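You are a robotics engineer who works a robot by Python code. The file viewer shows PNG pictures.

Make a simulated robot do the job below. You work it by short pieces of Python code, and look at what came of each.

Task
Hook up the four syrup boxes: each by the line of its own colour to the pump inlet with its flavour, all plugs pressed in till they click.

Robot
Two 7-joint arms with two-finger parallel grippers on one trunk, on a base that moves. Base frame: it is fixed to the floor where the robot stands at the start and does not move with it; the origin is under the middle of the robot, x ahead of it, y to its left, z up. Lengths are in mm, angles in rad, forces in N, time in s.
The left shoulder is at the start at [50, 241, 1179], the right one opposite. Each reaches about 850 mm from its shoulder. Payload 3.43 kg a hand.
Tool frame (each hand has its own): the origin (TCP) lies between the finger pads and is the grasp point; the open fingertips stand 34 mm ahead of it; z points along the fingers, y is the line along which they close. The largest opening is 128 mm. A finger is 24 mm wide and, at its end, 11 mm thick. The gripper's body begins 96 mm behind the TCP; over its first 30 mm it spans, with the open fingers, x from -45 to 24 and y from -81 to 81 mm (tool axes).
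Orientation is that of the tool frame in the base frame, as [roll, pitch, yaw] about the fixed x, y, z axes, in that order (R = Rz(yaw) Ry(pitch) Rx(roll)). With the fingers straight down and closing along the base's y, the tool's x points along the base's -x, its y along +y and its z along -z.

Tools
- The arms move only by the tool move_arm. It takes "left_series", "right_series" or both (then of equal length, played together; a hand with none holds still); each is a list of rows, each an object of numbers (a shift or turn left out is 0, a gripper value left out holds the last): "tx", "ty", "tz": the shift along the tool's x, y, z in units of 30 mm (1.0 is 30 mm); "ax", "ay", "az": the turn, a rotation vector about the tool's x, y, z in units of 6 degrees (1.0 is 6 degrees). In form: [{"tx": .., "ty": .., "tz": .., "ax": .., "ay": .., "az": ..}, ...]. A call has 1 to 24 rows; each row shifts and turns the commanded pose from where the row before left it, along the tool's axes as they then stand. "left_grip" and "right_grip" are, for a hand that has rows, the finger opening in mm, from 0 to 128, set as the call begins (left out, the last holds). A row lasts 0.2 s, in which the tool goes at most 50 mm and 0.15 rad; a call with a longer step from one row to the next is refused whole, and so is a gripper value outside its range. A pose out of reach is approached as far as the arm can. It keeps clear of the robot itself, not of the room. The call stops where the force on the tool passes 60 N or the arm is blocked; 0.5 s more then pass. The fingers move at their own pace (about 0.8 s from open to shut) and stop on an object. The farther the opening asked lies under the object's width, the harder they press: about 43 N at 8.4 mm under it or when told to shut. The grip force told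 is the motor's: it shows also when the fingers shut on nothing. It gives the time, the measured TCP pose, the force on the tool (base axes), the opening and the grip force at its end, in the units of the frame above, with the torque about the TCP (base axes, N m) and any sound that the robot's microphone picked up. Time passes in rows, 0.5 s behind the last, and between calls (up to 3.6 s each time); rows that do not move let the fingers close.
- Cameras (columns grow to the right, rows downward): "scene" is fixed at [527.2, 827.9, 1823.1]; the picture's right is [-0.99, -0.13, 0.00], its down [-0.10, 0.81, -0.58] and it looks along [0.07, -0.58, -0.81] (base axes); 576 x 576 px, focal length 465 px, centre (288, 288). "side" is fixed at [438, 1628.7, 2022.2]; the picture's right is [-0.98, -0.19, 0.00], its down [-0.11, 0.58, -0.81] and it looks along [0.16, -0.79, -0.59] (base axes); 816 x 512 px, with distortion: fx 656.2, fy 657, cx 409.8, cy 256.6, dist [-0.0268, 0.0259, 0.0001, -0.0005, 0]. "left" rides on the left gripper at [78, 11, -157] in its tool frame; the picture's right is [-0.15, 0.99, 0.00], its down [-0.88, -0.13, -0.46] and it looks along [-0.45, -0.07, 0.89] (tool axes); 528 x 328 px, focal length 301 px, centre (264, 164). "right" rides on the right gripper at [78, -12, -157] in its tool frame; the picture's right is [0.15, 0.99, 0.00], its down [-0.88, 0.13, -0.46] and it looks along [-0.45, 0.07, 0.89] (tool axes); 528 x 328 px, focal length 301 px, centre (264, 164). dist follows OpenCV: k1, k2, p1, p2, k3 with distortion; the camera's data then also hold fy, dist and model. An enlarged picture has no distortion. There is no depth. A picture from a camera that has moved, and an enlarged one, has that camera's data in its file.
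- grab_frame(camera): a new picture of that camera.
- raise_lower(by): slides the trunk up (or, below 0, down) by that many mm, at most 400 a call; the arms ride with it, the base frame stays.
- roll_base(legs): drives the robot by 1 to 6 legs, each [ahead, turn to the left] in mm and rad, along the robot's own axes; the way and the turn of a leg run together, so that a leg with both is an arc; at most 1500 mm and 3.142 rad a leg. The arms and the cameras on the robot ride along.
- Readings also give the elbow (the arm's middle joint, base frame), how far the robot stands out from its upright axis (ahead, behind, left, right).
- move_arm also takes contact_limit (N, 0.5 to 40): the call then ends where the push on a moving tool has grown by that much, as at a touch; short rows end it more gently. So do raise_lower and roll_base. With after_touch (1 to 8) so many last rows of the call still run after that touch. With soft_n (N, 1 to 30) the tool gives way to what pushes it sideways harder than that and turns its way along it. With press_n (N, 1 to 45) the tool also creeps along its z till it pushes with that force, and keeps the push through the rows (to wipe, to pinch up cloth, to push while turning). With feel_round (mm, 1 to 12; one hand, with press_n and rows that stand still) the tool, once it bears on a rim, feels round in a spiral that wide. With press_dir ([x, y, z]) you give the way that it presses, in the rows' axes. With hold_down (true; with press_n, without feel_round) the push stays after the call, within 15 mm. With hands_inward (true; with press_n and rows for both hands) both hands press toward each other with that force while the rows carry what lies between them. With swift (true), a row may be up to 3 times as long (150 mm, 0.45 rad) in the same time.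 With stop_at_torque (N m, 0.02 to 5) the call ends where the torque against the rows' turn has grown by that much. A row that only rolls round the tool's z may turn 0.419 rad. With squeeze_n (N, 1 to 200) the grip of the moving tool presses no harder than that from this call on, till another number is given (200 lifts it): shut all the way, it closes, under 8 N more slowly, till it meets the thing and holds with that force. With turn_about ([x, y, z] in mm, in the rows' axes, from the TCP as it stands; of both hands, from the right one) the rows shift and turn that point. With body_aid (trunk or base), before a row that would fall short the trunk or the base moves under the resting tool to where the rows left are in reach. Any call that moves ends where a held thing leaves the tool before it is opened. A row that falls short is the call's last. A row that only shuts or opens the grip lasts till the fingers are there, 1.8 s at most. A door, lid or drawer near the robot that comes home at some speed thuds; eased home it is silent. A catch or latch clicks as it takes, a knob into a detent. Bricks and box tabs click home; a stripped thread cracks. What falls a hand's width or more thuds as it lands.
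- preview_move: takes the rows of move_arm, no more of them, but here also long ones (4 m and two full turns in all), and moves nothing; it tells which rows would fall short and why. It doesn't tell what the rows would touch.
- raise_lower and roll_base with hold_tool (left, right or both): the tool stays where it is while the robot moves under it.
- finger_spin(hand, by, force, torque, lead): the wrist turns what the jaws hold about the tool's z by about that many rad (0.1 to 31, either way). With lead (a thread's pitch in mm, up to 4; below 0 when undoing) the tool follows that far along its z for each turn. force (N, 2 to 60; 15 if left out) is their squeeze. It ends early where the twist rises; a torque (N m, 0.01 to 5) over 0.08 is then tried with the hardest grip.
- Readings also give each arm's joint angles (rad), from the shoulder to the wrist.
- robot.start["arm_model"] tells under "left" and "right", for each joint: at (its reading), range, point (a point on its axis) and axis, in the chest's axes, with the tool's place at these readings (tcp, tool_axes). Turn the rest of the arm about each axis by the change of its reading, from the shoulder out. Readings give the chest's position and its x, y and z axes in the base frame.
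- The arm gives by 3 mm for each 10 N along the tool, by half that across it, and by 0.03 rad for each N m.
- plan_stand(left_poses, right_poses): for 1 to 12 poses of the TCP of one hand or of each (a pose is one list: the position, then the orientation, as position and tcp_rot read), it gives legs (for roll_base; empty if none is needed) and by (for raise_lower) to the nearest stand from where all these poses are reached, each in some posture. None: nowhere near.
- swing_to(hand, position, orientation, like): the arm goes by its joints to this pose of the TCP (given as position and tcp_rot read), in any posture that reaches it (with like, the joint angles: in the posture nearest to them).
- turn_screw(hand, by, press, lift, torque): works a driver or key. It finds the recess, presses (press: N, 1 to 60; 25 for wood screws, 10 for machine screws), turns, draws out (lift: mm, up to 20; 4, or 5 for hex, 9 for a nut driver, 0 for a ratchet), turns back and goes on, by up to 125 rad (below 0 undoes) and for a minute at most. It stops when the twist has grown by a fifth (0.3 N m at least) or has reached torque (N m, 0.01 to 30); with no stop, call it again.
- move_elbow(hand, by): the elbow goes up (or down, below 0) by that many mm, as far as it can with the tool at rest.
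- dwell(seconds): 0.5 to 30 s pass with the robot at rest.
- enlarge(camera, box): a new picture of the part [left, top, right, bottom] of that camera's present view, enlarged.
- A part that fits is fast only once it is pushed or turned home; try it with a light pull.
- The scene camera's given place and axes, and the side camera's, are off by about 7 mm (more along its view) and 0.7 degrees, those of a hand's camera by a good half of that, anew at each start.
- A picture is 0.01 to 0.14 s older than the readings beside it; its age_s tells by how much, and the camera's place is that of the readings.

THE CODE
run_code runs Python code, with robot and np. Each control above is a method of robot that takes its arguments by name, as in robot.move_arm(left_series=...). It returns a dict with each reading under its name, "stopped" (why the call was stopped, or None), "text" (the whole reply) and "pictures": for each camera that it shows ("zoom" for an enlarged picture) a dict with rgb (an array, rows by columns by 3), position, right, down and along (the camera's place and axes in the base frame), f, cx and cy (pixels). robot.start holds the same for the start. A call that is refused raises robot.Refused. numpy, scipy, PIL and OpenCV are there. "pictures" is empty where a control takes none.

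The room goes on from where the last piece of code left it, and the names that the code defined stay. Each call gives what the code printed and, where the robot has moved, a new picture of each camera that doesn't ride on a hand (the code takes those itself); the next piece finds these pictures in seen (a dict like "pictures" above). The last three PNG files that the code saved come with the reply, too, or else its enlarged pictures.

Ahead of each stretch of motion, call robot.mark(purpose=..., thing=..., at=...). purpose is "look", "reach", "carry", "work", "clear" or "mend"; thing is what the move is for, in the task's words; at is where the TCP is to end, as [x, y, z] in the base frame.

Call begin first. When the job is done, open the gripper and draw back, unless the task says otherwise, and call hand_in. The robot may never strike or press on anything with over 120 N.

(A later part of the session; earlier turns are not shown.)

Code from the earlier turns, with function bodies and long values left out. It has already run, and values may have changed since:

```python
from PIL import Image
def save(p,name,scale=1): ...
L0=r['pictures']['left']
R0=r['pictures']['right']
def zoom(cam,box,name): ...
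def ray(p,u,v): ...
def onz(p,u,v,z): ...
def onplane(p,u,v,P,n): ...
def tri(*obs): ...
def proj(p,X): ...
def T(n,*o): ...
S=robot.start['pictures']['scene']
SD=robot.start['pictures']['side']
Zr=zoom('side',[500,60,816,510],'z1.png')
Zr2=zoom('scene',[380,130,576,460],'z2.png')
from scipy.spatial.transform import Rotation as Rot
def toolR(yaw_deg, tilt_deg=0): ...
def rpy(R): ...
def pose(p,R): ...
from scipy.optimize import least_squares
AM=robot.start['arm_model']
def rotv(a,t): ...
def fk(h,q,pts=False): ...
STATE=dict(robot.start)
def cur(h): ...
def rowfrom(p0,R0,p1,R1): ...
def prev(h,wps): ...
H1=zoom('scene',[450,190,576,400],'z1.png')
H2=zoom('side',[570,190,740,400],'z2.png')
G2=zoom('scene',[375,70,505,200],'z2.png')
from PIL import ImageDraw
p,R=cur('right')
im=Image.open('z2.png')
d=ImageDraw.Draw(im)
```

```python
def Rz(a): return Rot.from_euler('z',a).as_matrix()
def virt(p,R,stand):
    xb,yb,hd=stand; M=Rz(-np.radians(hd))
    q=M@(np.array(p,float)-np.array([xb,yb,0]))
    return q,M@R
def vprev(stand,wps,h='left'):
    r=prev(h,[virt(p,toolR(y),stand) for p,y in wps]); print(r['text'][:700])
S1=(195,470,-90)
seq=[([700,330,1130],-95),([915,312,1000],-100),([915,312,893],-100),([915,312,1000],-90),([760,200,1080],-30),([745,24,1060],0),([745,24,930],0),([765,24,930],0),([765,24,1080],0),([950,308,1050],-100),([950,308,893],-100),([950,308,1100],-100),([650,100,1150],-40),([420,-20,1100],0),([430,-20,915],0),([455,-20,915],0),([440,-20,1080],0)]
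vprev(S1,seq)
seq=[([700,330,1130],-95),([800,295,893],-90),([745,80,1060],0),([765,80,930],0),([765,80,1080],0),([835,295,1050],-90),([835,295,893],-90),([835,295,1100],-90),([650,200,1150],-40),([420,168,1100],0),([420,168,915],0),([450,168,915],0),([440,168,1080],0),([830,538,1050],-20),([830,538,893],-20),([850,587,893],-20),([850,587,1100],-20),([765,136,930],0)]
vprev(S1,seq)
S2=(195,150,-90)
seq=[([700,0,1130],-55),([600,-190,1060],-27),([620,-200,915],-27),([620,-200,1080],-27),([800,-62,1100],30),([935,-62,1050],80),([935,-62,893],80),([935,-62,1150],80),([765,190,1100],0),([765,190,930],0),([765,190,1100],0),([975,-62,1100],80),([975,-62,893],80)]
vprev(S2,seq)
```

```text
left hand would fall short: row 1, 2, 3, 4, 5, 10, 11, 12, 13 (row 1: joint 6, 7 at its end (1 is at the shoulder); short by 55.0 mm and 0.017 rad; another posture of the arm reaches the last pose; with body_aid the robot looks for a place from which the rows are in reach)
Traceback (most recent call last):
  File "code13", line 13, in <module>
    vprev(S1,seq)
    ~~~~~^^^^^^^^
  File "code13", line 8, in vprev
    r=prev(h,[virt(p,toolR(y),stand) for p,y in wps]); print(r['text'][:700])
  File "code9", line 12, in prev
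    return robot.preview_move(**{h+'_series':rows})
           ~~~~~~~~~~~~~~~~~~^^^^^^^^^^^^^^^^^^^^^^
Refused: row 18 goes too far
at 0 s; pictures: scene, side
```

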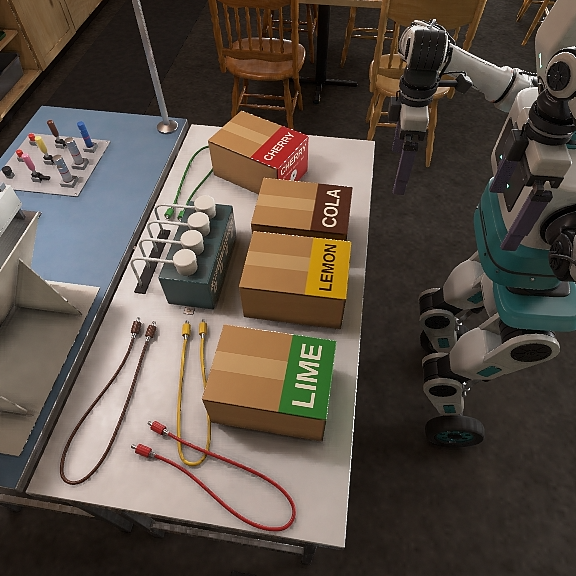

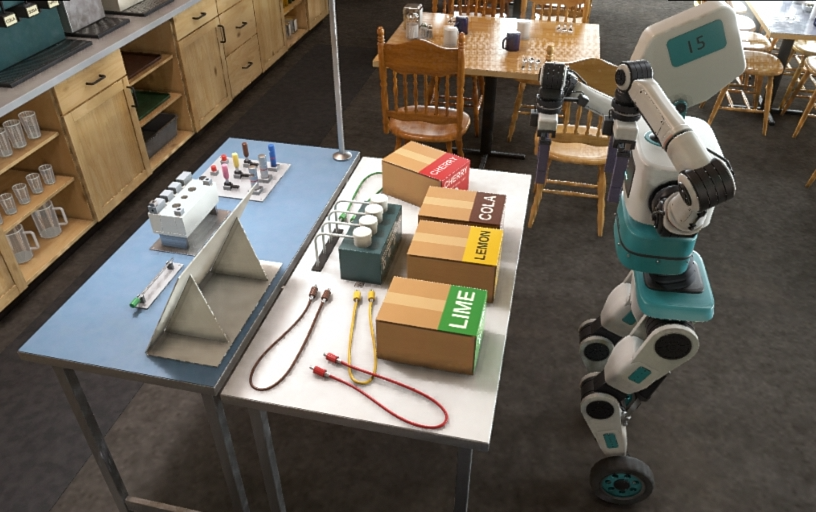

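```python
def lims(h): return np.array(AM[h]['range'])
def ik(h,p,R,q0,elb_z=None,w=1e-3,bound=True):
    lo,hi=lims(h).T
    def f(q):
        X,RR,P,A=fk(h,q,True)
        e=[*(X-p),*(200*Rot.from_matrix(RR@R.T).as_rotvec()),*(w*(q-q0))]
        if elb_z is not None: e.append(0.05*(P[3][2]-elb_z))
        return np.array(e)
    s=least_squares(f,np.clip(q0,lo+1e-3,hi-1e-3),bounds=(lo,hi)) if bound else least_squares(f,q0)
    X,RR,P,A=fk(h,s.x,True)
    return s.x,np.linalg.norm(s.fun[:6]),P[3]
CH=1178.6
def cpose(p,y,stand,tilt=0):
    q,R=virt(p,toolR(y,tilt),stand); return q-np.array([0,0,CH]),R
np.set_printoptions(precision=2,suppress=True,linewidth=160)
P1={'brownB':([915,312,893],-100,S1),'brownB up':([915,312,1080],-100,S1),'brownA':([950,308,893],-100,S1),'colaIn':([765,24,930],0,S1),'colaIn up':([745,24,1060],0,S1),'colaPort':([450,-20,915],0,S1),'colaPort up':([420,-20,1080],0,S1),
'yel':([800,295,893],-90,S1),'lemIn':([765,80,930],0,S1),'lemPort':([445,168,915],0,S1),'redA':([830,538,893],-20,S1),'redB':([850,587,893],-20,S1),'chIn':([765,136,930],0,S1),
'chPort':([620,-200,915],-27,(195,150,-90)),'grB':([935,-62,893],80,(195,150,-90)),'limeIn':([765,190,930],0,(195,150,-90)),'limePort':([465,440,915],0,(195,780,-90))}
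rng=np.random.default_rng(0)
lo,hi=lims('left').T
for n,(p,y,st) in P1.items():
    pc,Rc=cpose(p,y,st)
    print(n,pc)
    for ez in (-40,60):
        sols=[]
        for k in range(14):
            q,e,el=ik('left',pc,Rc,rng.uniform(lo,hi),ez)
            if e<1 and abs(el[2]-ez)<10 and not any(np.abs(q-s).max()<0.1 for s in sols):
                sols.append(q); print('   ',ez,q,el.round(0))
```

```text
brownB [ 158.   720.  -285.6]
    -40 [ 1.41  0.65  1.67  1.39 -1.44 -1.55 -2.23] [280. 446. -40.]
    -40 [1.41 0.65 1.67 1.39 1.7  1.55 0.91] [280. 446. -40.]
    -40 [ 1.85  2.05 -1.82  1.39  1.44 -1.55 -0.82] [-70. 525. -40.]
    60 [ 1.03  2.01 -1.53  1.39 -1.25  1.18  2.29] [-48. 530.  60.]
    60 [1.87 0.72 1.83 1.39 1.25 1.18 0.95] [262. 460.  60.]
    60 [ 1.87  0.72  1.83  1.39 -1.89 -1.18 -2.19] [262. 460.  60.]
brownB up [158.  720.  -98.6]
    60 [ 1.16  2.03 -0.98  1.3  -1.45  1.82  2.3 ] [-58. 526.  60.]
    60 [1.81 0.69 1.21 1.3  1.45 1.82 0.93] [270. 452.  60.]
    60 [ 1.16  2.03 -0.98  1.3   1.69 -1.82 -0.84] [-58. 526.  60.]
brownA [ 162.   755.  -285.6]
    -40 [ 1.39  0.76  1.67  1.19 -1.44 -1.55 -2.13] [256. 470. -40.]
    -40 [1.39 0.76 1.67 1.19 1.7  1.55 1.01] [257. 470. -40.]
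    -40 [ 1.92  1.96 -1.87  1.19 -1.7   1.55  2.21] [-43. 535. -40.]
    -40 [-1.15  1.17  1.25  1.19  1.4  -1.58 -0.93] [-42. 534. -48.]
    -40 [-1.15  1.17  1.25  1.19 -1.75  1.58  2.21] [-42. 534. -48.]
    60 [1.92 0.84 1.87 1.19 1.12 1.17 1.07] [234. 484.  60.]
    60 [ 0.86  1.93 -1.45  1.19 -1.12  1.17  2.15] [-16. 539.  60.]
colaIn [ 446.   570.  -248.6]
    -40 [ 1.07  1.27 -0.94  1.27  1.39 -1.67  1.51] [149. 533. -40.]
    -40 [ 1.07  1.27 -0.94  1.27 -1.75  1.67 -1.63] [149. 533. -40.]
    -40 [ 1.43  0.08  1.43  1.27 -1.39 -1.67  0.24] [355. 285. -40.]
    60 [ 1.79  0.11  1.9   1.27 -1.9  -1.31  0.27] [350. 295.  60.]
    60 [ 2.21  1.2  -2.54  1.27 -1.25  1.31 -1.66] [158. 526.  60.]
    60 [-0.93  1.94  0.6   1.27 -1.25  1.31 -1.66] [158. 526.  60.]
    60 [ 1.79  0.11  1.9   1.27  1.25  1.31 -2.87] [350. 294.  60.]
    60 [-0.93  1.94  0.6   1.27  1.9  -1.31  1.49] [158. 526.  60.]
    60 [ 2.21  1.2  -2.54  1.27  1.89 -1.31  1.49] [158. 526.  60.]
colaIn up [ 446.   550.  -118.6]
    60 [-0.96  1.9   1.13  1.26 -1.43  1.75 -1.58] [152. 528.  60.]
    60 [-0.96  1.9   1.13  1.26  1.71 -1.75  1.57] [152. 528.  60.]
    60 [ 1.76  0.03  1.43  1.26 -1.71 -1.75  0.25] [353. 270.  60.]
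    60 [ 1.76  0.03  1.43  1.26  1.43  1.75 -2.89] [353. 270.  60.]
    60 [ 2.18  1.24 -2.01  1.26  1.71 -1.75  1.57] [152. 528.  60.]
colaPort [ 490.   255.  -263.6]
    -40 [ 1.37  0.84 -1.38  1.66 -1.7   1.62 -0.76] [269. 458. -40.]
    -40 [ 1.37  0.84 -1.38  1.66  1.44 -1.62  2.38] [269. 458. -40.]
    60 [ 1.87  0.78 -2.08  1.66 -1.38  1.26 -0.77] [275. 446.  60.]
    60 [ 1.87  0.78 -2.08  1.66  1.77 -1.26  2.37] [275. 446.  60.]
colaPort up [490.  225.  -98.6]
    60 [ 1.81  0.73 -1.48  1.56  1.75 -1.82  2.44] [287. 433.  60.]
    60 [ 1.81  0.73 -1.48  1.56 -1.39  1.82 -0.71] [287. 433.  60.]
yel [ 175.   605.  -285.6]
    -40 [1.44 0.3  1.68 1.9  1.71 1.55 0.93] [337. 352. -40.]
    -40 [ 1.79  2.19 -1.82  1.9   1.43 -1.55 -0.27] [-108.  505.  -40.]
    -40 [ 1.79  2.19 -1.82  1.9  -1.71  1.55  2.87] [-108.  505.  -40.]
    60 [ 1.17  2.15 -1.56  1.9  -1.46  1.19  2.88] [-89. 512.  60.]
    60 [1.8  0.36 1.82 1.9  1.46 1.19 0.93] [326. 370.  60.]
    60 [ 1.8   0.36  1.82  1.9  -1.68 -1.19 -2.21] [326. 370.  60.]
    60 [ 1.17  2.15 -1.56  1.9   1.68 -1.19 -0.27] [-89. 512.  60.]
lemIn [ 390.   570.  -248.6]
    -40 [ 0.47  1.42 -0.37  1.5   1.43 -1.67  1.56] [ 92. 546. -40.]
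    -40 [ 1.43  0.04  1.46  1.5  -1.43 -1.67  0.05] [356. 273. -40.]
    -40 [ 0.47  1.42 -0.37  1.5  -1.72  1.67 -1.58] [ 92. 546. -40.]
    60 [-0.43  1.81  0.16  1.5   1.81 -1.31  1.54] [100. 542.  60.]
    60 [ 1.78  0.07  1.84  1.5  -1.81 -1.31  0.06] [352. 281.  60.]
lemPort [ 302.   250.  -263.6]
    -40 [ 1.22  1.2  -1.31  2.42 -1.7   1.62 -0.37] [176. 522. -40.]
    -40 [ 1.22  1.2  -1.31  2.42  1.44 -1.62  2.77] [176. 522. -40.]
    60 [ 2.07  1.12 -2.24  2.42 -1.59  1.28 -0.34] [187. 514.  60.]
    60 [-1.07  2.02  0.91  2.42 -1.59  1.28 -0.34] [187. 514.  60.]
    60 [ 2.07  1.12 -2.24  2.42  1.55 -1.28  2.8 ] [187. 513.  60.]
redA [ -68.   635.  -285.6]
    -40 [ 1.35  0.97  1.81  1.78 -1.44 -1.55 -1.55] [204. 508. -40.]
    60 [1.99 1.01 1.56 1.78 1.42 1.19 1.6 ] [185. 515.  60.]
    60 [ 1.99  1.01  1.56  1.78 -1.72 -1.19 -1.55] [185. 515.  60.]
    60 [-1.15  2.13 -1.58  1.78 -1.72 -1.19 -1.55] [185. 515.  60.]
    60 [-1.15  2.13 -1.58  1.78  1.42  1.19  1.6 ] [185. 515.  60.]
redB [-117.   655.  -285.6]
    -40 [1.26 1.14 1.88 1.62 1.7  1.55 1.58] [156. 530. -40.]
    -40 [ 1.26  1.14  1.88  1.62 -1.44 -1.55 -1.56] [156. 530. -40.]
    60 [ 2.15  1.16  1.41  1.62 -1.79 -1.18 -1.54] [135. 534.  60.]
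    60 [-0.99  1.98 -1.73  1.62 -1.79 -1.18 -1.54] [135. 534.  60.]
chIn [ 334.   570.  -248.6]
    -40 [ 2.45  1.75 -2.36  1.69  1.45 -1.67  1.57] [ 35. 549. -40.]
    -40 [-0.69  1.4   0.78  1.69  1.45 -1.67  1.57] [ 35. 549. -40.]
    -40 [ 2.45  1.75 -2.36  1.69 -1.7   1.67 -1.58] [ 35. 549. -40.]
    -40 [1.44 0.03 1.49 1.69 1.7  1.67 3.  ] [357. 271. -40.]
    -40 [ 1.44  0.03  1.49  1.69 -1.45 -1.67 -0.14] [357. 271. -40.]
    60 [ 0.38  1.8  -0.63  1.69 -1.38  1.31 -1.59] [ 43. 546.  60.]
    60 [ 1.78  0.06  1.8   1.69 -1.76 -1.31 -0.13] [352. 279.  60.]
chPort [ 350.   425.  -263.6]
    -40 [ 0.15  1.44 -0.16  2.04 -1.69  1.62 -1.55] [ 76. 548. -40.]
    -40 [ 0.15  1.44 -0.16  2.04  1.45 -1.62  1.59] [ 76. 548. -40.]
    60 [-0.28  1.79  0.05  2.04  1.66 -1.27  1.59] [ 88. 544.  60.]
    60 [-0.28  1.79  0.05  2.04 -1.48  1.27 -1.55] [ 88. 544.  60.]
    60 [ 1.8  -0.4   1.9   2.04  1.48  1.27  2.65] [337. 138.  60.]
grB [ 212.   740.  -285.6]
    -40 [ 2.02  1.88 -1.98  1.2  -1.7   1.55 -0.83] [-14. 542. -40.]
    -40 [ 1.4   0.66  1.65  1.2   1.7   1.55 -2.04] [279. 447. -40.]
    -40 [ 2.02  1.88 -1.98  1.19  1.44 -1.55  2.32] [-14. 542. -40.]
    -40 [ 1.4   0.66  1.65  1.19 -1.44 -1.55  1.11] [279. 447. -40.]
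    -40 [-1.12  1.27  1.16  1.19 -1.7   1.55 -0.83] [-14. 542. -40.]
    60 [ 1.88  0.74  1.91  1.2   1.12  1.17 -1.97] [258. 464.  60.]
    60 [ 1.88  0.74  1.91  1.19 -2.02 -1.17  1.17] [258. 464.  60.]
    60 [ 0.66  1.86 -1.23  1.19  2.02 -1.17  2.25] [ 13. 544.  60.]
    60 [ 0.66  1.86 -1.23  1.2  -1.12  1.17 -0.89] [ 13. 544.  60.]
limeIn [ -40.   570.  -248.6]
    -40 [ 1.38  0.81  1.67  2.09 -1.47 -1.67 -1.33] [245. 479. -40.]
    60 [ 1.87  0.82  1.52  2.09 -1.67 -1.32 -1.33] [238. 481.  60.]
limePort [ 340.   270.  -263.6]
    -40 [ 1.22  1.19 -1.29  2.27 -1.7   1.62 -0.51] [177. 522. -40.]
    -40 [ 1.22  1.19 -1.29  2.27  1.45 -1.62  2.63] [177. 522. -40.]
    60 [ 2.07  1.12 -2.24  2.27 -1.55  1.27 -0.49] [187. 513.  60.]
    60 [ 2.07  1.12 -2.24  2.27  1.59 -1.27  2.65] [187. 513.  60.]
    60 [-1.07  2.02  0.9   2.27  1.59 -1.27  2.65] [187. 513.  60.]
at 0 s; pictures: none, as the robot has not moved
```

```python
print('chair legs',onz(S,429,166,0),onz(S,372,140,0),onz(SD,603,235,0),onz(SD,530,232,0))
T('foot left end',(L0,733/2,153/2),(R0,817/2,166/2))
T('foot right end',(L0,280/2,203/2),(R0,320/2,66/2))
print(onz(L0,733/2,153/2,150),onz(L0,733/2,153/2,0))
def jac(h,q):
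    X,RR,P,A=fk(h,q,True)
    return X,RR,np.vstack([np.cross(A,X-P).T,200*A.T]),P
def track(h,q,p1,R1,n=40):
    X0,R0_=fk(h,q); w=Rot.from_matrix(R1@R0_.T).as_rotvec(); lo,hi=lims(h).T; m=9;ez=1e9
    for k in range(1,n+1):
        p=X0+(p1-X0)*k/n;R=Rot.from_rotvec(w*k/n).as_matrix()@R0_
        for it in range(3):
            X,RR,J,P=jac(h,q);e=np.r_[p-X,200*Rot.from_matrix(R@RR.T).as_rotvec()]
            q=q+J.T@np.linalg.solve(J@J.T+4*np.eye(6),e)
        m=min(m,(q-lo).min(),(hi-q).min());ez=min(ez,P[3][2])
    return q,m,ez,P[3]
S1=(190,465,-90)
pc,Rc=cpose([790,330,1080],-90,S1)
q,e,el=ik('left',pc,Rc,np.array([1.0,2.2,-1.2,1.9,1.8,-1.6,-0.3]),120);print(q,e,el)
QSW=q.copy()
seq=[([797,290,893],-90),([745,240,950],-80),([740,80,930],0),([760,80,930],0),([760,80,1060],0),([835,295,1000],-90),([835,295,893],-90),([835,295,1150],-90),([600,200,1150],-45),([410,150,1080],0),([420,168,915],0),([450,168,915],0),([440,168,1080],0),([915,312,1000],-100),([915,312,893],-100),([915,312,1080],-100),([740,24,1060],0),([760,24,930],0),([760,24,1080],0),([950,308,1000],-100),([950,308,893],-100),([950,308,1150],-100),([420,-20,1080],0),([450,-20,915],0),([440,-20,1080],0),([830,538,1050],-20),([830,538,893],-20),([760,136,1060],0),([760,136,930],0),([850,587,893],-20)]
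for p,y in seq:
    q,m,ez,el=track('left',q,*cpose(p,y,S1)); print(p,y,q,round(m,2),round(ez),el.round())
```

```text
chair legs [  -21.85 -1460.78    -0.  ] [  320.13 -1665.07     0.  ] [  -26.08 -1461.05     0.  ] [  364.85 -1413.85     0.  ]
foot left end [485.73 664.63 -19.86] [5.4, 5.4]
foot right end [ 439.5  -415.52    4.47] [3.4, 3.4]
[440.07 610.99 150.  ] [475.93 655.95   0.  ]
[ 1.04  2.4  -1.03  1.87  1.99 -1.6  -0.41] 1.6086107033958702e-09 [-131.82  462.62  120.  ]
[797, 290, 893] -90 [ 1.05  2.15 -1.51  1.89  1.73 -1.12 -0.28] 0.17 77 [-81. 512.  77.]
[745, 240, 950] -80 [ 1.02  2.09 -1.24  2.02  1.75 -1.32  0.12] 0.42 77 [-65. 519.  78.]
[740, 80, 930] 0 [ 0.99  1.52 -1.    1.59  1.54 -1.56  1.64] 0.44 -10 [ 84. 550. -10.]
[760, 80, 930] 0 [ 0.99  1.51 -1.    1.52  1.54 -1.56  1.57] 0.44 -10 [ 85. 550. -10.]
[760, 80, 1060] 0 [ 1.26  1.42 -0.82  1.45  1.46 -2.    1.55] 0.01 -10 [112. 546.  -6.]
[835, 295, 1000] -90 [ 1.26  2.16 -1.28  1.73  1.75 -1.57 -0.4 ] 0.02 -4 [-98. 509.  54.]
[835, 295, 893] -90 [ 1.28  2.11 -1.61  1.74  1.68 -1.26 -0.39] 0.4 41 [-87. 517.  41.]
[835, 295, 1150] -90 [ 1.1   2.09 -0.72  1.52  1.8  -2.   -0.42] 0.0 42 [-69. 517.  78.]
[600, 200, 1150] -45 [ 0.55  2.   -0.04  2.08  2.18 -1.83  1.25] 0.01 78 [  1. 523. 120.]
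[410, 150, 1080] 0 [-0.15  2.59  0.43  2.25  2.49 -1.09  2.32] -0.02 123 [107. 397. 262.]
[420, 168, 915] 0 [-0.54  2.84  0.18  2.44  2.06 -0.4   2.62] -0.27 245 [219. 330. 245.]
[450, 168, 915] 0 [-0.5   2.75  0.08  2.43  2.03 -0.43  2.53] -0.27 242 [206. 357. 242.]
[440, 168, 1080] 0 [-0.02  2.54  0.29  2.31  2.48 -1.1   2.24] -0.17 243 [ 74. 411. 259.]
[915, 312, 1000] -100 [ 0.99  2.1  -1.23  1.37  1.88 -1.47 -0.87] 0.07 83 [-64. 518.  83.]
[915, 312, 893] -100 [ 1.04  2.01 -1.54  1.37  1.9  -1.18 -0.88] 0.47 58 [-49. 530.  58.]
[915, 312, 1080] -100 [ 0.91  2.12 -0.97  1.28  1.88 -1.68 -0.89] 0.33 60 [-58. 515. 100.]
[740, 24, 1060] 0 [-0.49  2.11  0.3   1.29  2.09 -1.48  1.48] 0.26 68 [144. 504. 135.]
[760, 24, 930] 0 [-0.77  2.03  0.3   1.29  2.06 -1.19  1.44] 0.38 90 [164. 516.  90.]
[760, 24, 1080] 0 [-0.51  2.13  0.32  1.18  2.11 -1.53  1.4 ] 0.39 91 [148. 501. 138.]
[950, 308, 1000] -100 [ 0.86  2.02 -1.16  1.16  1.93 -1.46 -0.99] 0.22 42 [-34. 529.  82.]
[950, 308, 893] -100 [ 0.92  1.92 -1.48  1.16  2.   -1.19 -1.01] 0.55 55 [-18. 539.  55.]
[950, 308, 1150] -100 [ 0.54  2.05 -0.59  0.88  1.89 -1.83 -1.08] 0.17 57 [ -5. 521. 124.]
[420, -20, 1080] 0 [-0.54  2.85  0.35  1.59  2.68 -1.14  1.94] -0.28 125 [221. 324. 246.]
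[450, -20, 915] 0 [-0.84  2.83  0.24  1.68  2.55 -0.74  1.96] -0.28 184 [284. 331. 184.]
[440, -20, 1080] 0 [-0.54  2.82  0.32  1.59  2.66 -1.15  1.91] -0.26 186 [217. 335. 245.]
[830, 538, 1050] -20 [ 1.14  2.78 -1.43  1.71  1.97 -1.5   0.17] -0.23 120 [-205.  370.  120.]
[830, 538, 893] -20 [ 1.35  2.68 -1.81  1.76  1.71 -1.21  0.24] -0.21 55 [-214.  396.   55.]
[760, 136, 1060] 0 [ 0.91  1.68 -0.6   1.63  1.66 -1.87  1.57] -0.11 26 [ 43. 551.  26.]
[760, 136, 930] 0 [ 0.78  1.74 -0.94  1.71  1.67 -1.41  1.57] 0.15 27 [ 33. 549.  35.]
[850, 587, 893] -20 [ 1.19  2.65 -1.92  1.59  1.94 -1.06  0.01] -0.08 44 [-198.  405.   91.]
at 0 s; pictures: none, as the robot has not moved
```

```python
def upd(r,show=True):
    for k,v in r.items():
        if k not in('pictures',): STATE[k]=v
    if show:
        print('t',r.get('time'),'stop',r.get('stopped'),'L',r.get('left_position'),np.round(r.get('left_tcp_rot'),3).tolist(),'F',r.get('left_ft_force'),'Tq',r.get('left_wrist_torque'),'w',r.get('left_gripper_width'),r.get('left_gripper_force'))
        print('   q',r.get('left_joint angles'),'elb',r.get('left_elbow'),'base',r.get('robot x, y, heading'),'chest',r.get('chest position'))
        known=set(robot.start.keys())
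        for k,v in r.items():
            if k not in known: print('   *',k,v)
    return r
x0,y0,h0=STATE['robot x, y, heading']
dx,dy=188-x0,465-y0; ch=np.hypot(dx,dy); cd=np.arctan2(dy,dx)-np.pi
hf=-np.pi/2; half=hf-cd; hs=cd-half
legs=[[0.0,float(hs-h0)],[float(-ch*half/np.sin(half)),float(2*half)]]
print(legs)
robot.mark(purpose='reach',thing='plug of the yellow (lemon) line',at=[797,290,893])
r=upd(robot.roll_base(legs=legs))
print(r['text'])
```

```text
[[0.0, -2.32690091409719], [-510.1837789854126, 0.7581045873022934]]
t 8.8 stop None L [415.9, 240.8, 1269.0] [-3.14, -0.003, 1.554] F [-1.3, 1.1, -0.1] Tq [-0.02, 0.01, -0.02] w 128.1 0.0
   q [-0.089, 2.285, 1.115, 1.99, -0.449, 1.89, -2.042] elb [661.1, 371.6, 1394.6] base [203.5, 461.5, -1.589] chest [201.3, 458.8, 1178.7]
time: 8.8
left_position: [415.9, 240.8, 1269.0]
left_tcp_rot: [-3.14, -0.003, 1.554]
left_ft_force: [-1.3, 1.1, -0.1]
left_wrist_torque: [-0.02, 0.01, -0.02]
left_gripper_width: 128.1
left_gripper_force: 0.0
left_joint angles: [-0.089, 2.285, 1.115, 1.99, -0.449, 1.89, -2.042]
left_elbow: [661.1, 371.6, 1394.6]
right_position: [197.6, 85.6, 1177.2]
right_tcp_rot: [3.141, 0.001, 1.554]
right_ft_force: [-0.7, -0.3, -1.4]
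right_wrist_torque: [0.01, -0.01, -0.02]
right_gripper_width: 128.1
right_gripper_force: 0.0
right_joint angles: [1.901, 0.147, -1.196, 1.534, -1.23, 1.984, -1.62]
right_elbow: [-73.2, 123.1, 1286.2]
trunk travel left (down, up): [-350.0, 51.0]
robot x, y, heading: [203.5, 461.5, -1.589]
stands out: [418.0, 280.0, 533.0, 332.0]
chest position: [201.3, 458.8, 1178.7]
chest axes: [[-0.0181, -0.9998, -0.0003], [0.9998, -0.0181, 0.0002], [-0.0002, -0.0003, 1.0]]
at 9 s; pictures: scene, side
```

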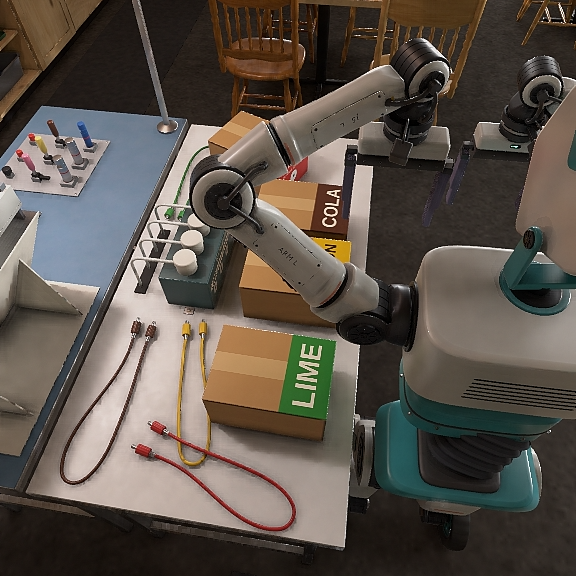

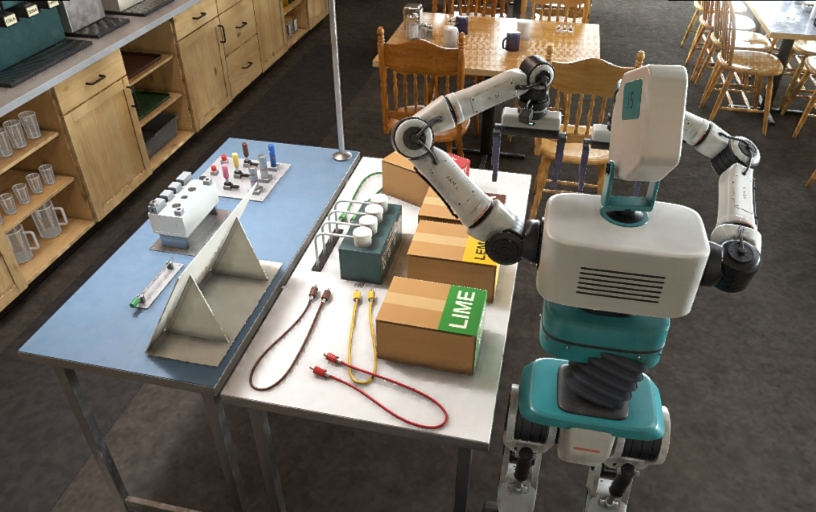

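```python
PICS={}
def snap(name,box=None,sc=2,fn=None):
    r=robot.grab_frame(camera='left') if box is None else robot.enlarge(camera='left',box=box)
    p=r['pictures']['left' if box is None else 'zoom']
    p['tcp'],p['R']=cur('left')
    PICS[name]=p; save(p,fn or name+'.png',sc); return p
r=upd(robot.raise_lower(by=45))
snap('a0')
def tochest(p,R):
    c=np.array(STATE['chest position']);M=np.array(STATE['chest axes'])
    return M@(np.array(p,float)-c),M@R
def fromchest(p):
    c=np.array(STATE['chest position']);M=np.array(STATE['chest axes']); return c+M.T@p
q0=np.array(STATE['left_joint angles'])
for tgt,ez in [([800,320,1090],130),([800,320,1120],160),([800,320,1060],110)]:
    pc,Rc=tochest(tgt,toolR(-90))
    q,e,el=ik('left',pc,Rc,QSW,ez);print(q,e,el)
    a=fk('left',q0)[0]; u=(pc-a)/np.linalg.norm(pc-a)
    for s in np.linspace(0,1,9):
        X,RR=fk('left',q0+(q-q0)*s); d=X-a
        print('  ',fromchest(X).round(),round(np.linalg.norm(d-u*(d@u))))
```

```text
t 9.9 stop None L [417.0, 240.9, 1314.2] [-3.14, -0.003, 1.554] F [-0.6, 0.4, 0.6] Tq [-0.02, 0.0, -0.01] w 128.1 0.0
   q [-0.089, 2.286, 1.115, 1.988, -0.447, 1.892, -2.042] elb [664.1, 373.0, 1437.9] base [203.6, 462.0, -1.589] chest [202.5, 457.7, 1223.6]
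[ 0.99  2.44 -1.14  1.93  1.99 -1.45 -0.43] 1.5291796929502442e-09 [-134.67  454.47  130.  ]
   [ 417.  241. 1315.] 0
   [ 330.  230. 1333.] 29
   [ 285.  169. 1402.] 44
   [ 332.   70. 1483.] 173
   [ 481.  -13. 1523.] 321
   [ 680.  -24. 1479.] 397
   [ 837.   55. 1353.] 346
   [ 877.  189. 1198.] 186
   [ 800.  320. 1090.] 0
[ 0.88  2.5  -1.06  1.89  2.1  -1.45 -0.49] 1.5099972340767706e-09 [-126.46  440.57  160.  ]
   [ 417.  241. 1315.] 0
   [ 326.  231. 1334.] 26
   [ 278.  170. 1403.] 43
   [ 321.   66. 1483.] 178
   [ 469.  -24. 1522.] 326
   [ 669.  -37. 1480.] 398
   [ 829.   46. 1361.] 342
   [ 872.  186. 1218.] 181
   [ 800.  320. 1120.] 0
[ 1.07  2.41 -1.24  1.96  1.9  -1.42 -0.4 ] 2.21129443713371e-09 [-137.87  462.76  110.  ]
   [ 417.  241. 1315.] 0
   [ 334.  228. 1332.] 33
   [ 292.  168. 1398.] 47
   [ 341.   71. 1477.] 169
   [ 491.   -9. 1515.] 316
   [ 690.  -19. 1469.] 395
   [ 844.   59. 1338.] 349
   [ 881.  190. 1175.] 191
   [ 800.  320. 1060.] 0
at 10 s; pictures: scene, side, a0.png
```

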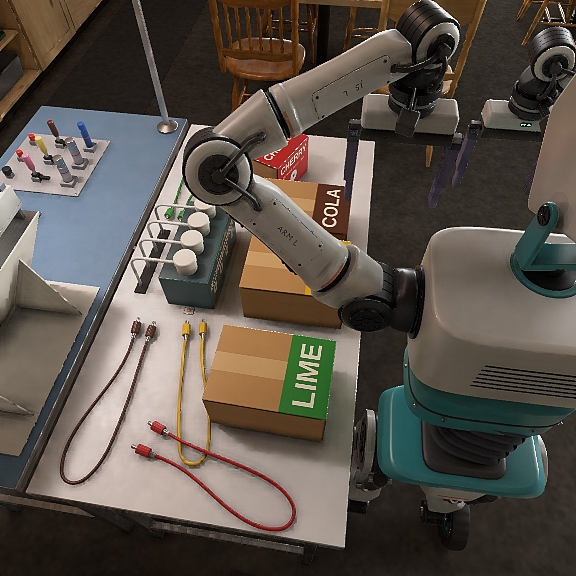

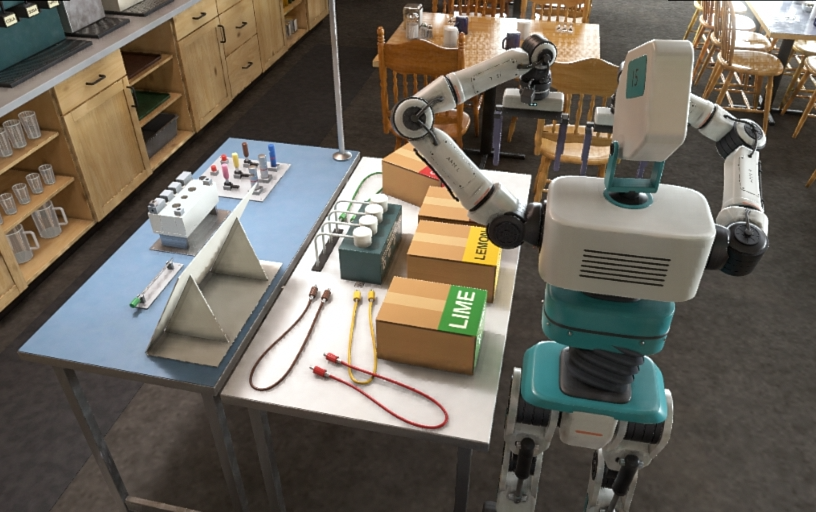

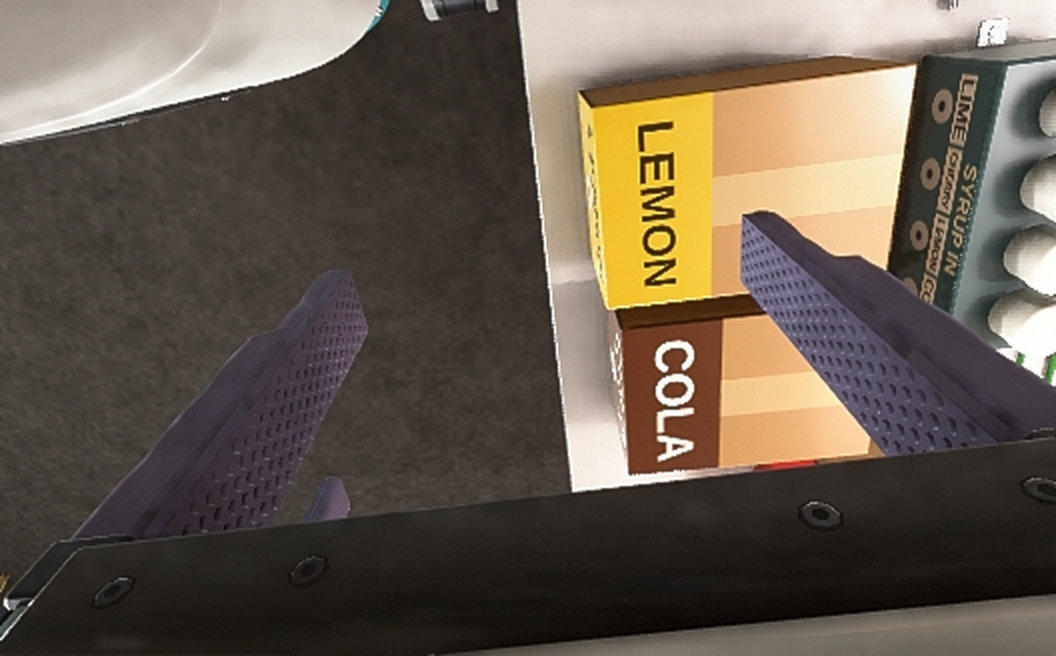

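```python
tgt=[805,300,1090]
pc,Rc=tochest(tgt,toolR(-90))
q,e,el=ik('left',pc,Rc,QSW,110);print(q,e,el)
try:
    r=upd(robot.swing_to(hand='left',position=tgt,orientation=[float(v) for v in rpy(toolR(-90))],like=[float(v) for v in q]))
    snap('a1')
except robot.Refused as e: print('REFUSED',e)
```

```text
[ 1.05  2.35 -1.12  1.89  1.93 -1.52 -0.37] 8.345937139345643e-10 [-123.53  474.17  110.  ]
t 18.6 stop None L [804.1, 298.6, 1090.0] [3.14, 0.001, 1.565] F [0.4, 1.2, -0.8] Tq [0.03, -0.01, -0.01] w 128.1 0.0
   q [1.042, 2.351, -1.119, 1.887, 1.934, -1.51, -0.377] elb [682.2, 571.9, 1336.2] base [203.6, 462.0, -1.589] chest [201.7, 459.1, 1224.7]
at 19 s; pictures: scene, side, a1.png
```

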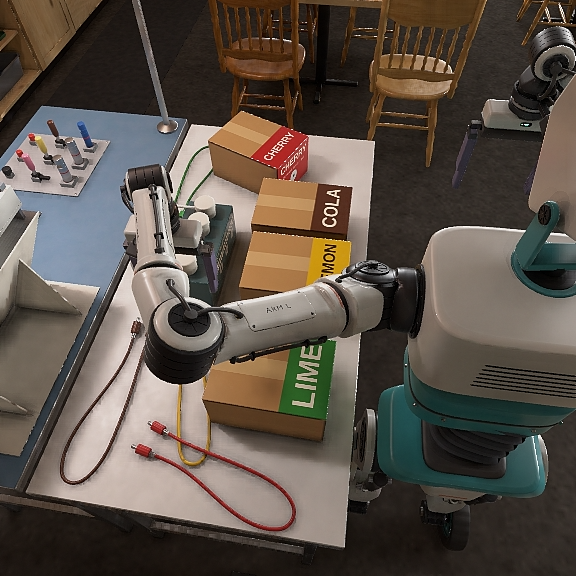

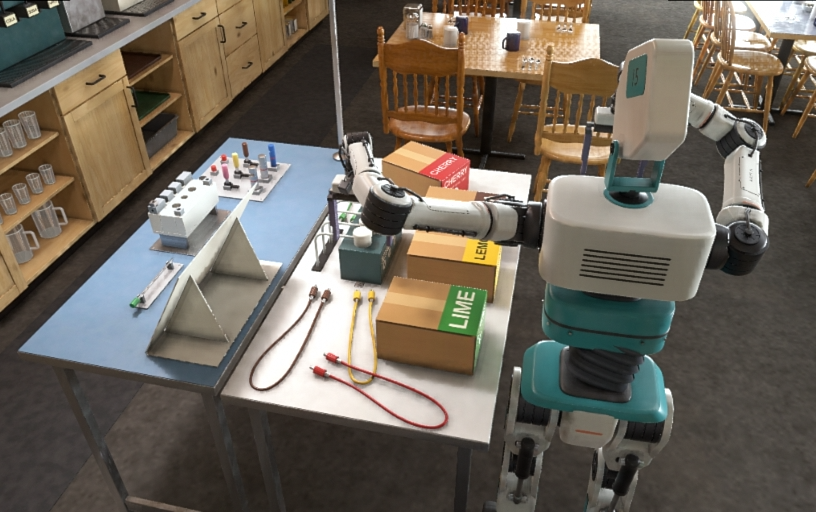

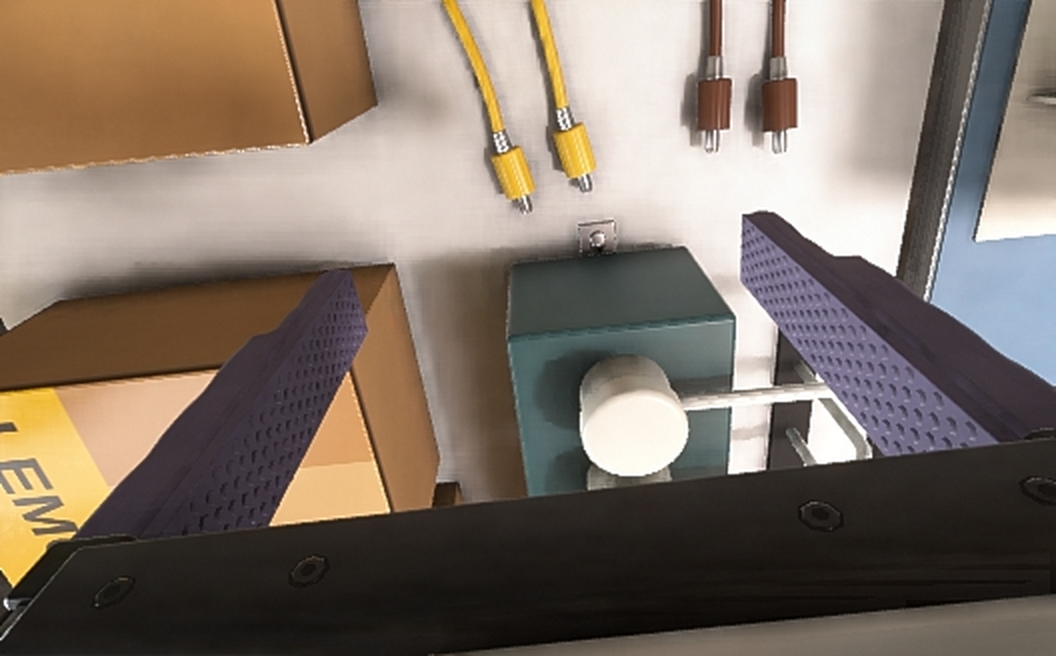

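```python
snap('a1z',[215,45,335,135],2,'z1.png')
snap('a1b',[325,15,425,90],2,'z2.png')
snap('a1f',[140,110,215,185],2,'z3.png')
for k in ('a1','a1z'): print({a:b for a,b in PICS[k].items() if a!='rgb'},PICS[k]['rgb'].shape)
```

```text
{'position': array([ 816.1,  377.2, 1245.4]), 'right': array([ 0.99, -0.15,  0.  ]), 'down': array([-0.14, -0.88,  0.46]), 'along': array([-0.07, -0.45, -0.89]), 'f': 301.4, 'cx': 264.0, 'cy': 164.0, 'age_s': 0.028, 'tcp': array([ 804.1,  298.6, 1090. ]), 'R': array([[ 0.01,  1.  ,  0.  ],
       [ 1.  , -0.01, -0.  ],
       [-0.  ,  0.  , -1.  ]])} (328, 528, 3)
{'position': array([ 816.1,  377.2, 1245.4]), 'right': array([ 0.99, -0.15,  0.  ]), 'down': array([-0.14, -0.88,  0.46]), 'along': array([-0.07, -0.45, -0.89]), 'f': 1098.6, 'cx': 223.9, 'cy': 433.7, 'age_s': 0.028, 'tcp': array([ 804.1,  298.6, 1090. ]), 'R': array([[ 0.01,  1.  ,  0.  ],
       [ 1.  , -0.01, -0.  ],
       [-0.  ,  0.  , -1.  ]])} (328, 528, 3)
at 19 s; pictures: z1.png, z2.png, z3.png
```

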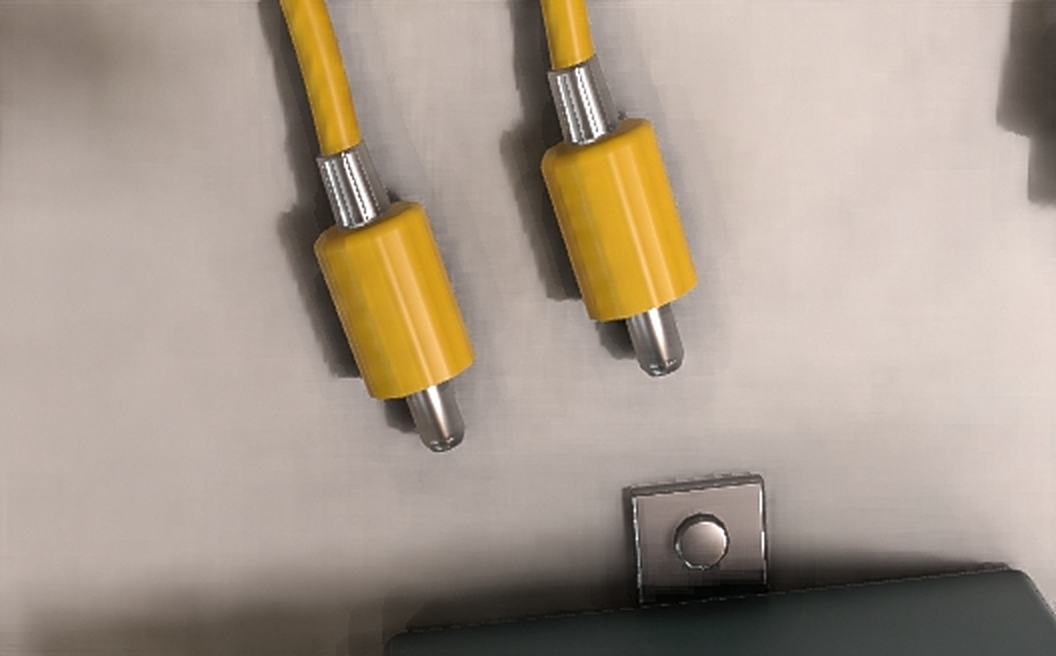

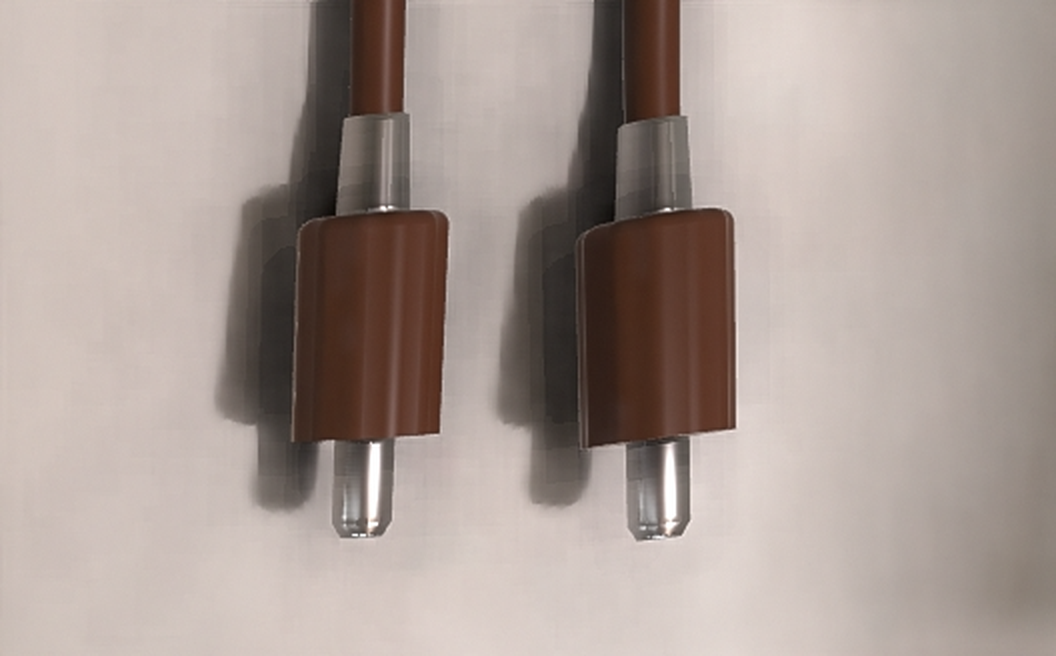

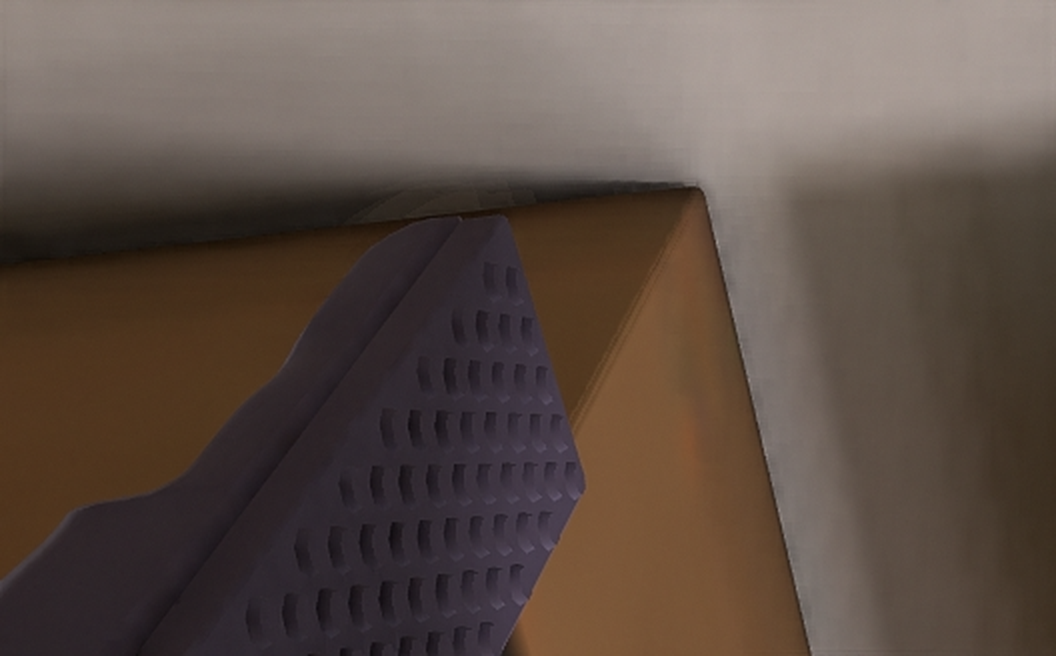

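```python
snap('a1g',[345,90,420,165],2,'z1.png')
p=PICS['a1z']
for n,uv in dict(Btip=(443,447),Bend=(338,152),Atip=(662,372),Aend=(571,64)).items(): print(n,onz(p,uv[0]/2,uv[1]/2,868))
p=PICS['a1b']
for n,uv in dict(Btip=(362,538),Bend=(377,115),Atip=(660,539),Aend=(652,120)).items(): print(n,onz(p,uv[0]/2,uv[1]/2,868))
tp,R=cur('left')
for k,y in (('a1f',-64),('a1g',64)):
    for x in (12,-12): print(k,x,2*proj(PICS[k],tp+R@np.array([x,y,34])))
```

```text
Btip [799.12 266.43 868.  ]
Bend [789.6  318.52 868.  ]
Atip [838.65 273.8  868.  ]
Aend [829.46 326.33 868.  ]
Btip [917.18 286.1  868.  ]
Bend [919.83 340.49 868.  ]
Atip [958.52 279.58 868.  ]
Aend [955.43 334.4  868.  ]
a1f 12 [437.91 230.73]
a1f -12 [524.1  502.31]
a1g 12 [319.5  169.54]
a1g -12 [320.62 464.86]
at 19 s; pictures: z1.png
```

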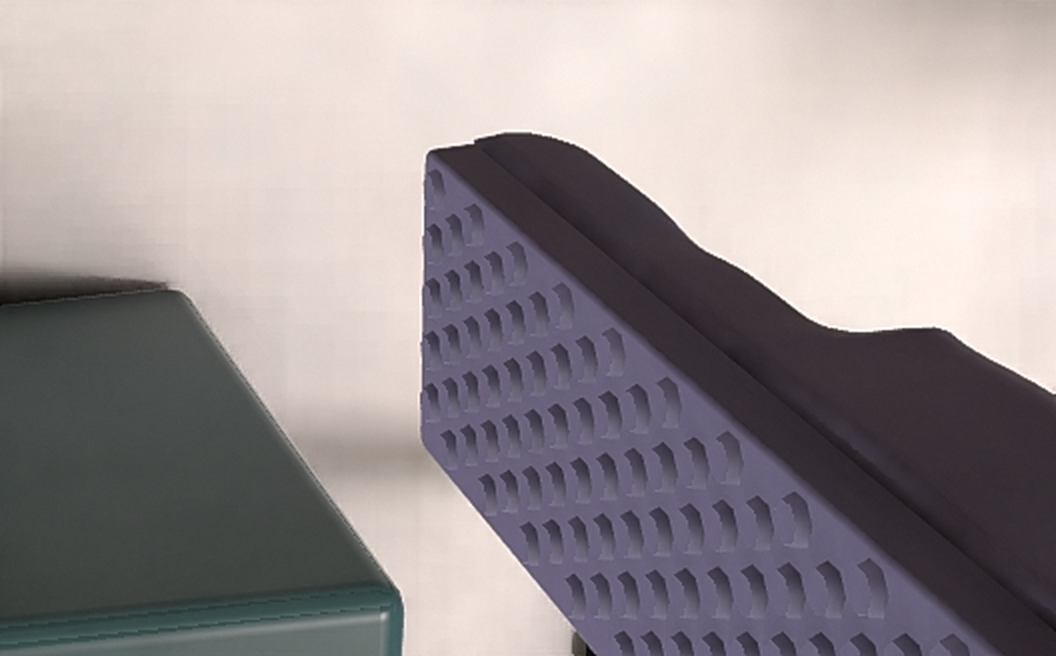

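```python
p=PICS['a1']
CAMP=p['R'].T@(p['position']-p['tcp']); CAMR=p['R'].T@np.column_stack([p['right'],p['down'],p['along']])
print(CAMP,CAMR)
u_,_,vt_=np.linalg.svd(CAMR);CAMR=u_@vt_
CAL=np.zeros(6)
def campose(p,cal=None):
    cal=CAL if cal is None else cal
    Rn=np.column_stack([p['right'],p['down'],p['along']]); u_,_,vt_=np.linalg.svd(Rn);Rn=u_@vt_
    Rt=Rn@CAMR.T
    return np.array(p['position'])+Rt@cal[:3], Rn@Rot.from_rotvec(cal[3:]/1000).as_matrix(), Rt, np.array(p['position'])-Rt@CAMP
def C(name,cal=None):
    p=dict(PICS[name]);o,R,_,_=campose(p,cal)
    p['position']=o;p['right'],p['down'],p['along']=R.T
    p['f']=p['f']*2;p['cx']=p['cx']*2;p['cy']=p['cy']*2   # coordinates of the saved 2x pictures
    return p
TOOLOBS=[('a1f',503,215,[12,-64,34]),('a1f',586,490,[-12,-64,34]),('a1g',428,150,[12,64,34]),('a1g',421,441,[-12,64,34])]
OBS=[]
def bundle(show=True):
    global CAL,PT
    names=sorted({o[3] for o in OBS if sum(1 for b in OBS if b[3]==o[3])>1})
    X0=[tri(*[(C(o[0]),o[1],o[2]) for o in OBS if o[3]==n])[0] for n in names]
    def res(x,det=False):
        cal=x[:6];P=dict(zip(names,x[6:].reshape(-1,3)));e=[];cs={}
        for k,u,v,t in TOOLOBS:
            c=cs.setdefault(k,C(k,cal));_,_,Rt,tp=campose(PICS[k],cal)
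            e+=list((proj(c,tp+Rt@np.array(t))-[u,v])/c['f']*200/0.4)
        for k,u,v,n in OBS:
            if n in P:
                c=cs.setdefault(k,C(k,cal));d=np.linalg.norm(P[n]-c['position'])
                r_=(proj(c,P[n])-[u,v])/c['f']*d
                e+=list(r_/(0.3+d*0.0015+d*1.5/c['f']))
                if det and np.linalg.norm(r_)>1.2: print('   res',k,n,r_)
        e+=list(cal[:3]/4)+list(cal[3:]/8)
        return np.array(e)
    s=least_squares(res,np.r_[CAL,np.ravel(X0)],loss='soft_l1');CAL=s.x[:6];PT=dict(zip(names,s.x[6:].reshape(-1,3)))
    if show:
        print('CAL',CAL,'rms',np.sqrt(np.mean(s.fun**2)));res(s.x,True)
        for n in names: print('  ',n,PT[n])
bundle()
for n,uv in dict(Btip=(443,447),Bend=(338,152),Atip=(662,372),Aend=(571,64)).items(): print(n,onz(C('a1z'),*uv,868))

from scipy.interpolate import PchipInterpolator
def plan(wps,h='left',vmax=42,wmax=0.135,ease=True,nmin=2):
    # wps: list of (pos, yaw_deg[, tilt]); smooth path, eased ends
    p0,R0=cur(h)
    Rs=[R0]+[w[1] if isinstance(w[1],np.ndarray) else toolR(w[1],w[2] if len(w)>2 else 0) for w in wps]
    Ps=np.array([p0]+[w[0] for w in wps],float)
    dl=[max(np.linalg.norm(Ps[i+1]-Ps[i])/vmax,Rot.from_matrix(Rs[i].T@Rs[i+1]).magnitude()/wmax,1e-3) for i in range(len(wps))]
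    s=np.r_[0,np.cumsum(dl)]
    f=PchipInterpolator(s,Ps,axis=0) if len(wps)>1 else (lambda t: Ps[0]+(Ps[1]-Ps[0])*t/s[-1])
    def Rat(t):
        i=min(np.searchsorted(s,t,side='right')-1,len(wps)-1);a=(t-s[i])/(s[i+1]-s[i])
        return Rs[i]@Rot.from_rotvec(a*Rot.from_matrix(Rs[i].T@Rs[i+1]).as_rotvec()).as_matrix()
    tt=np.linspace(0,s[-1],400);PP=np.array([f(t) for t in tt])
    wr=np.array([Rot.from_matrix(Rat(tt[i]).T@Rat(tt[i+1])).magnitude() for i in range(399)])
    ss=np.r_[0,np.cumsum(np.maximum(np.maximum(np.linalg.norm(np.diff(PP,axis=0),axis=1)/vmax,wr/wmax),1e-9))]
    n=max(nmin,int(np.ceil(ss[-1]+(1.2 if ease else 0))))
    w=np.ones(n)
    if ease and n>=3: w[0]=0.5;w[-1]=0.35
    ts=np.interp(np.cumsum(w)/w.sum()*ss[-1],ss,tt)
    rows=[];p,R=p0,R0;pts=[]
    for t in ts:
        p1,R1=np.array(f(t)),Rat(t);rows.append(rowfrom(p,R,p1,R1));p,R=p1,R1;pts.append(p1)
    return rows,np.array(pts)
def go(wps,grip=None,check=True,vmax=42,wmax=0.135,**kw):
    rows,pts=plan(wps,vmax=vmax,wmax=wmax)
    assert len(rows)<=24,len(rows)
    if check:
        t=robot.preview_move(left_series=rows)['text']
        if 'fall short' in t and 'row' in t: print('PREVIEW',t);return None
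    a=dict(left_series=rows,**kw)
    if grip is not None: a['left_grip']=grip
    return upd(robot.move_arm(**a))
rows,pts=plan([([790,294,970],-82)]);print(pts);print(robot.preview_move(left_series=rows)['text'])
```

```text
[  78.51   11.79 -155.46] [[-0.15 -0.88 -0.45]
 [ 0.99 -0.13 -0.07]
 [-0.   -0.46  0.89]]
CAL [-1.57 -6.25  3.62 -2.04 -1.63  0.26] rms 0.6889560597377171
Btip [792.3  265.22 868.  ]
Bend [782.93 316.86 868.  ]
Atip [831.48 272.5  868.  ]
Aend [822.42 324.57 868.  ]
[[ 802.27  298.   1074.42]
 [ 798.61  296.81 1043.25]
 [ 794.94  295.61 1012.08]
 [ 791.28  294.42  980.91]
 [ 790.    294.    970.  ]]
every row is in reach
at 19 s; pictures: scene, side
```

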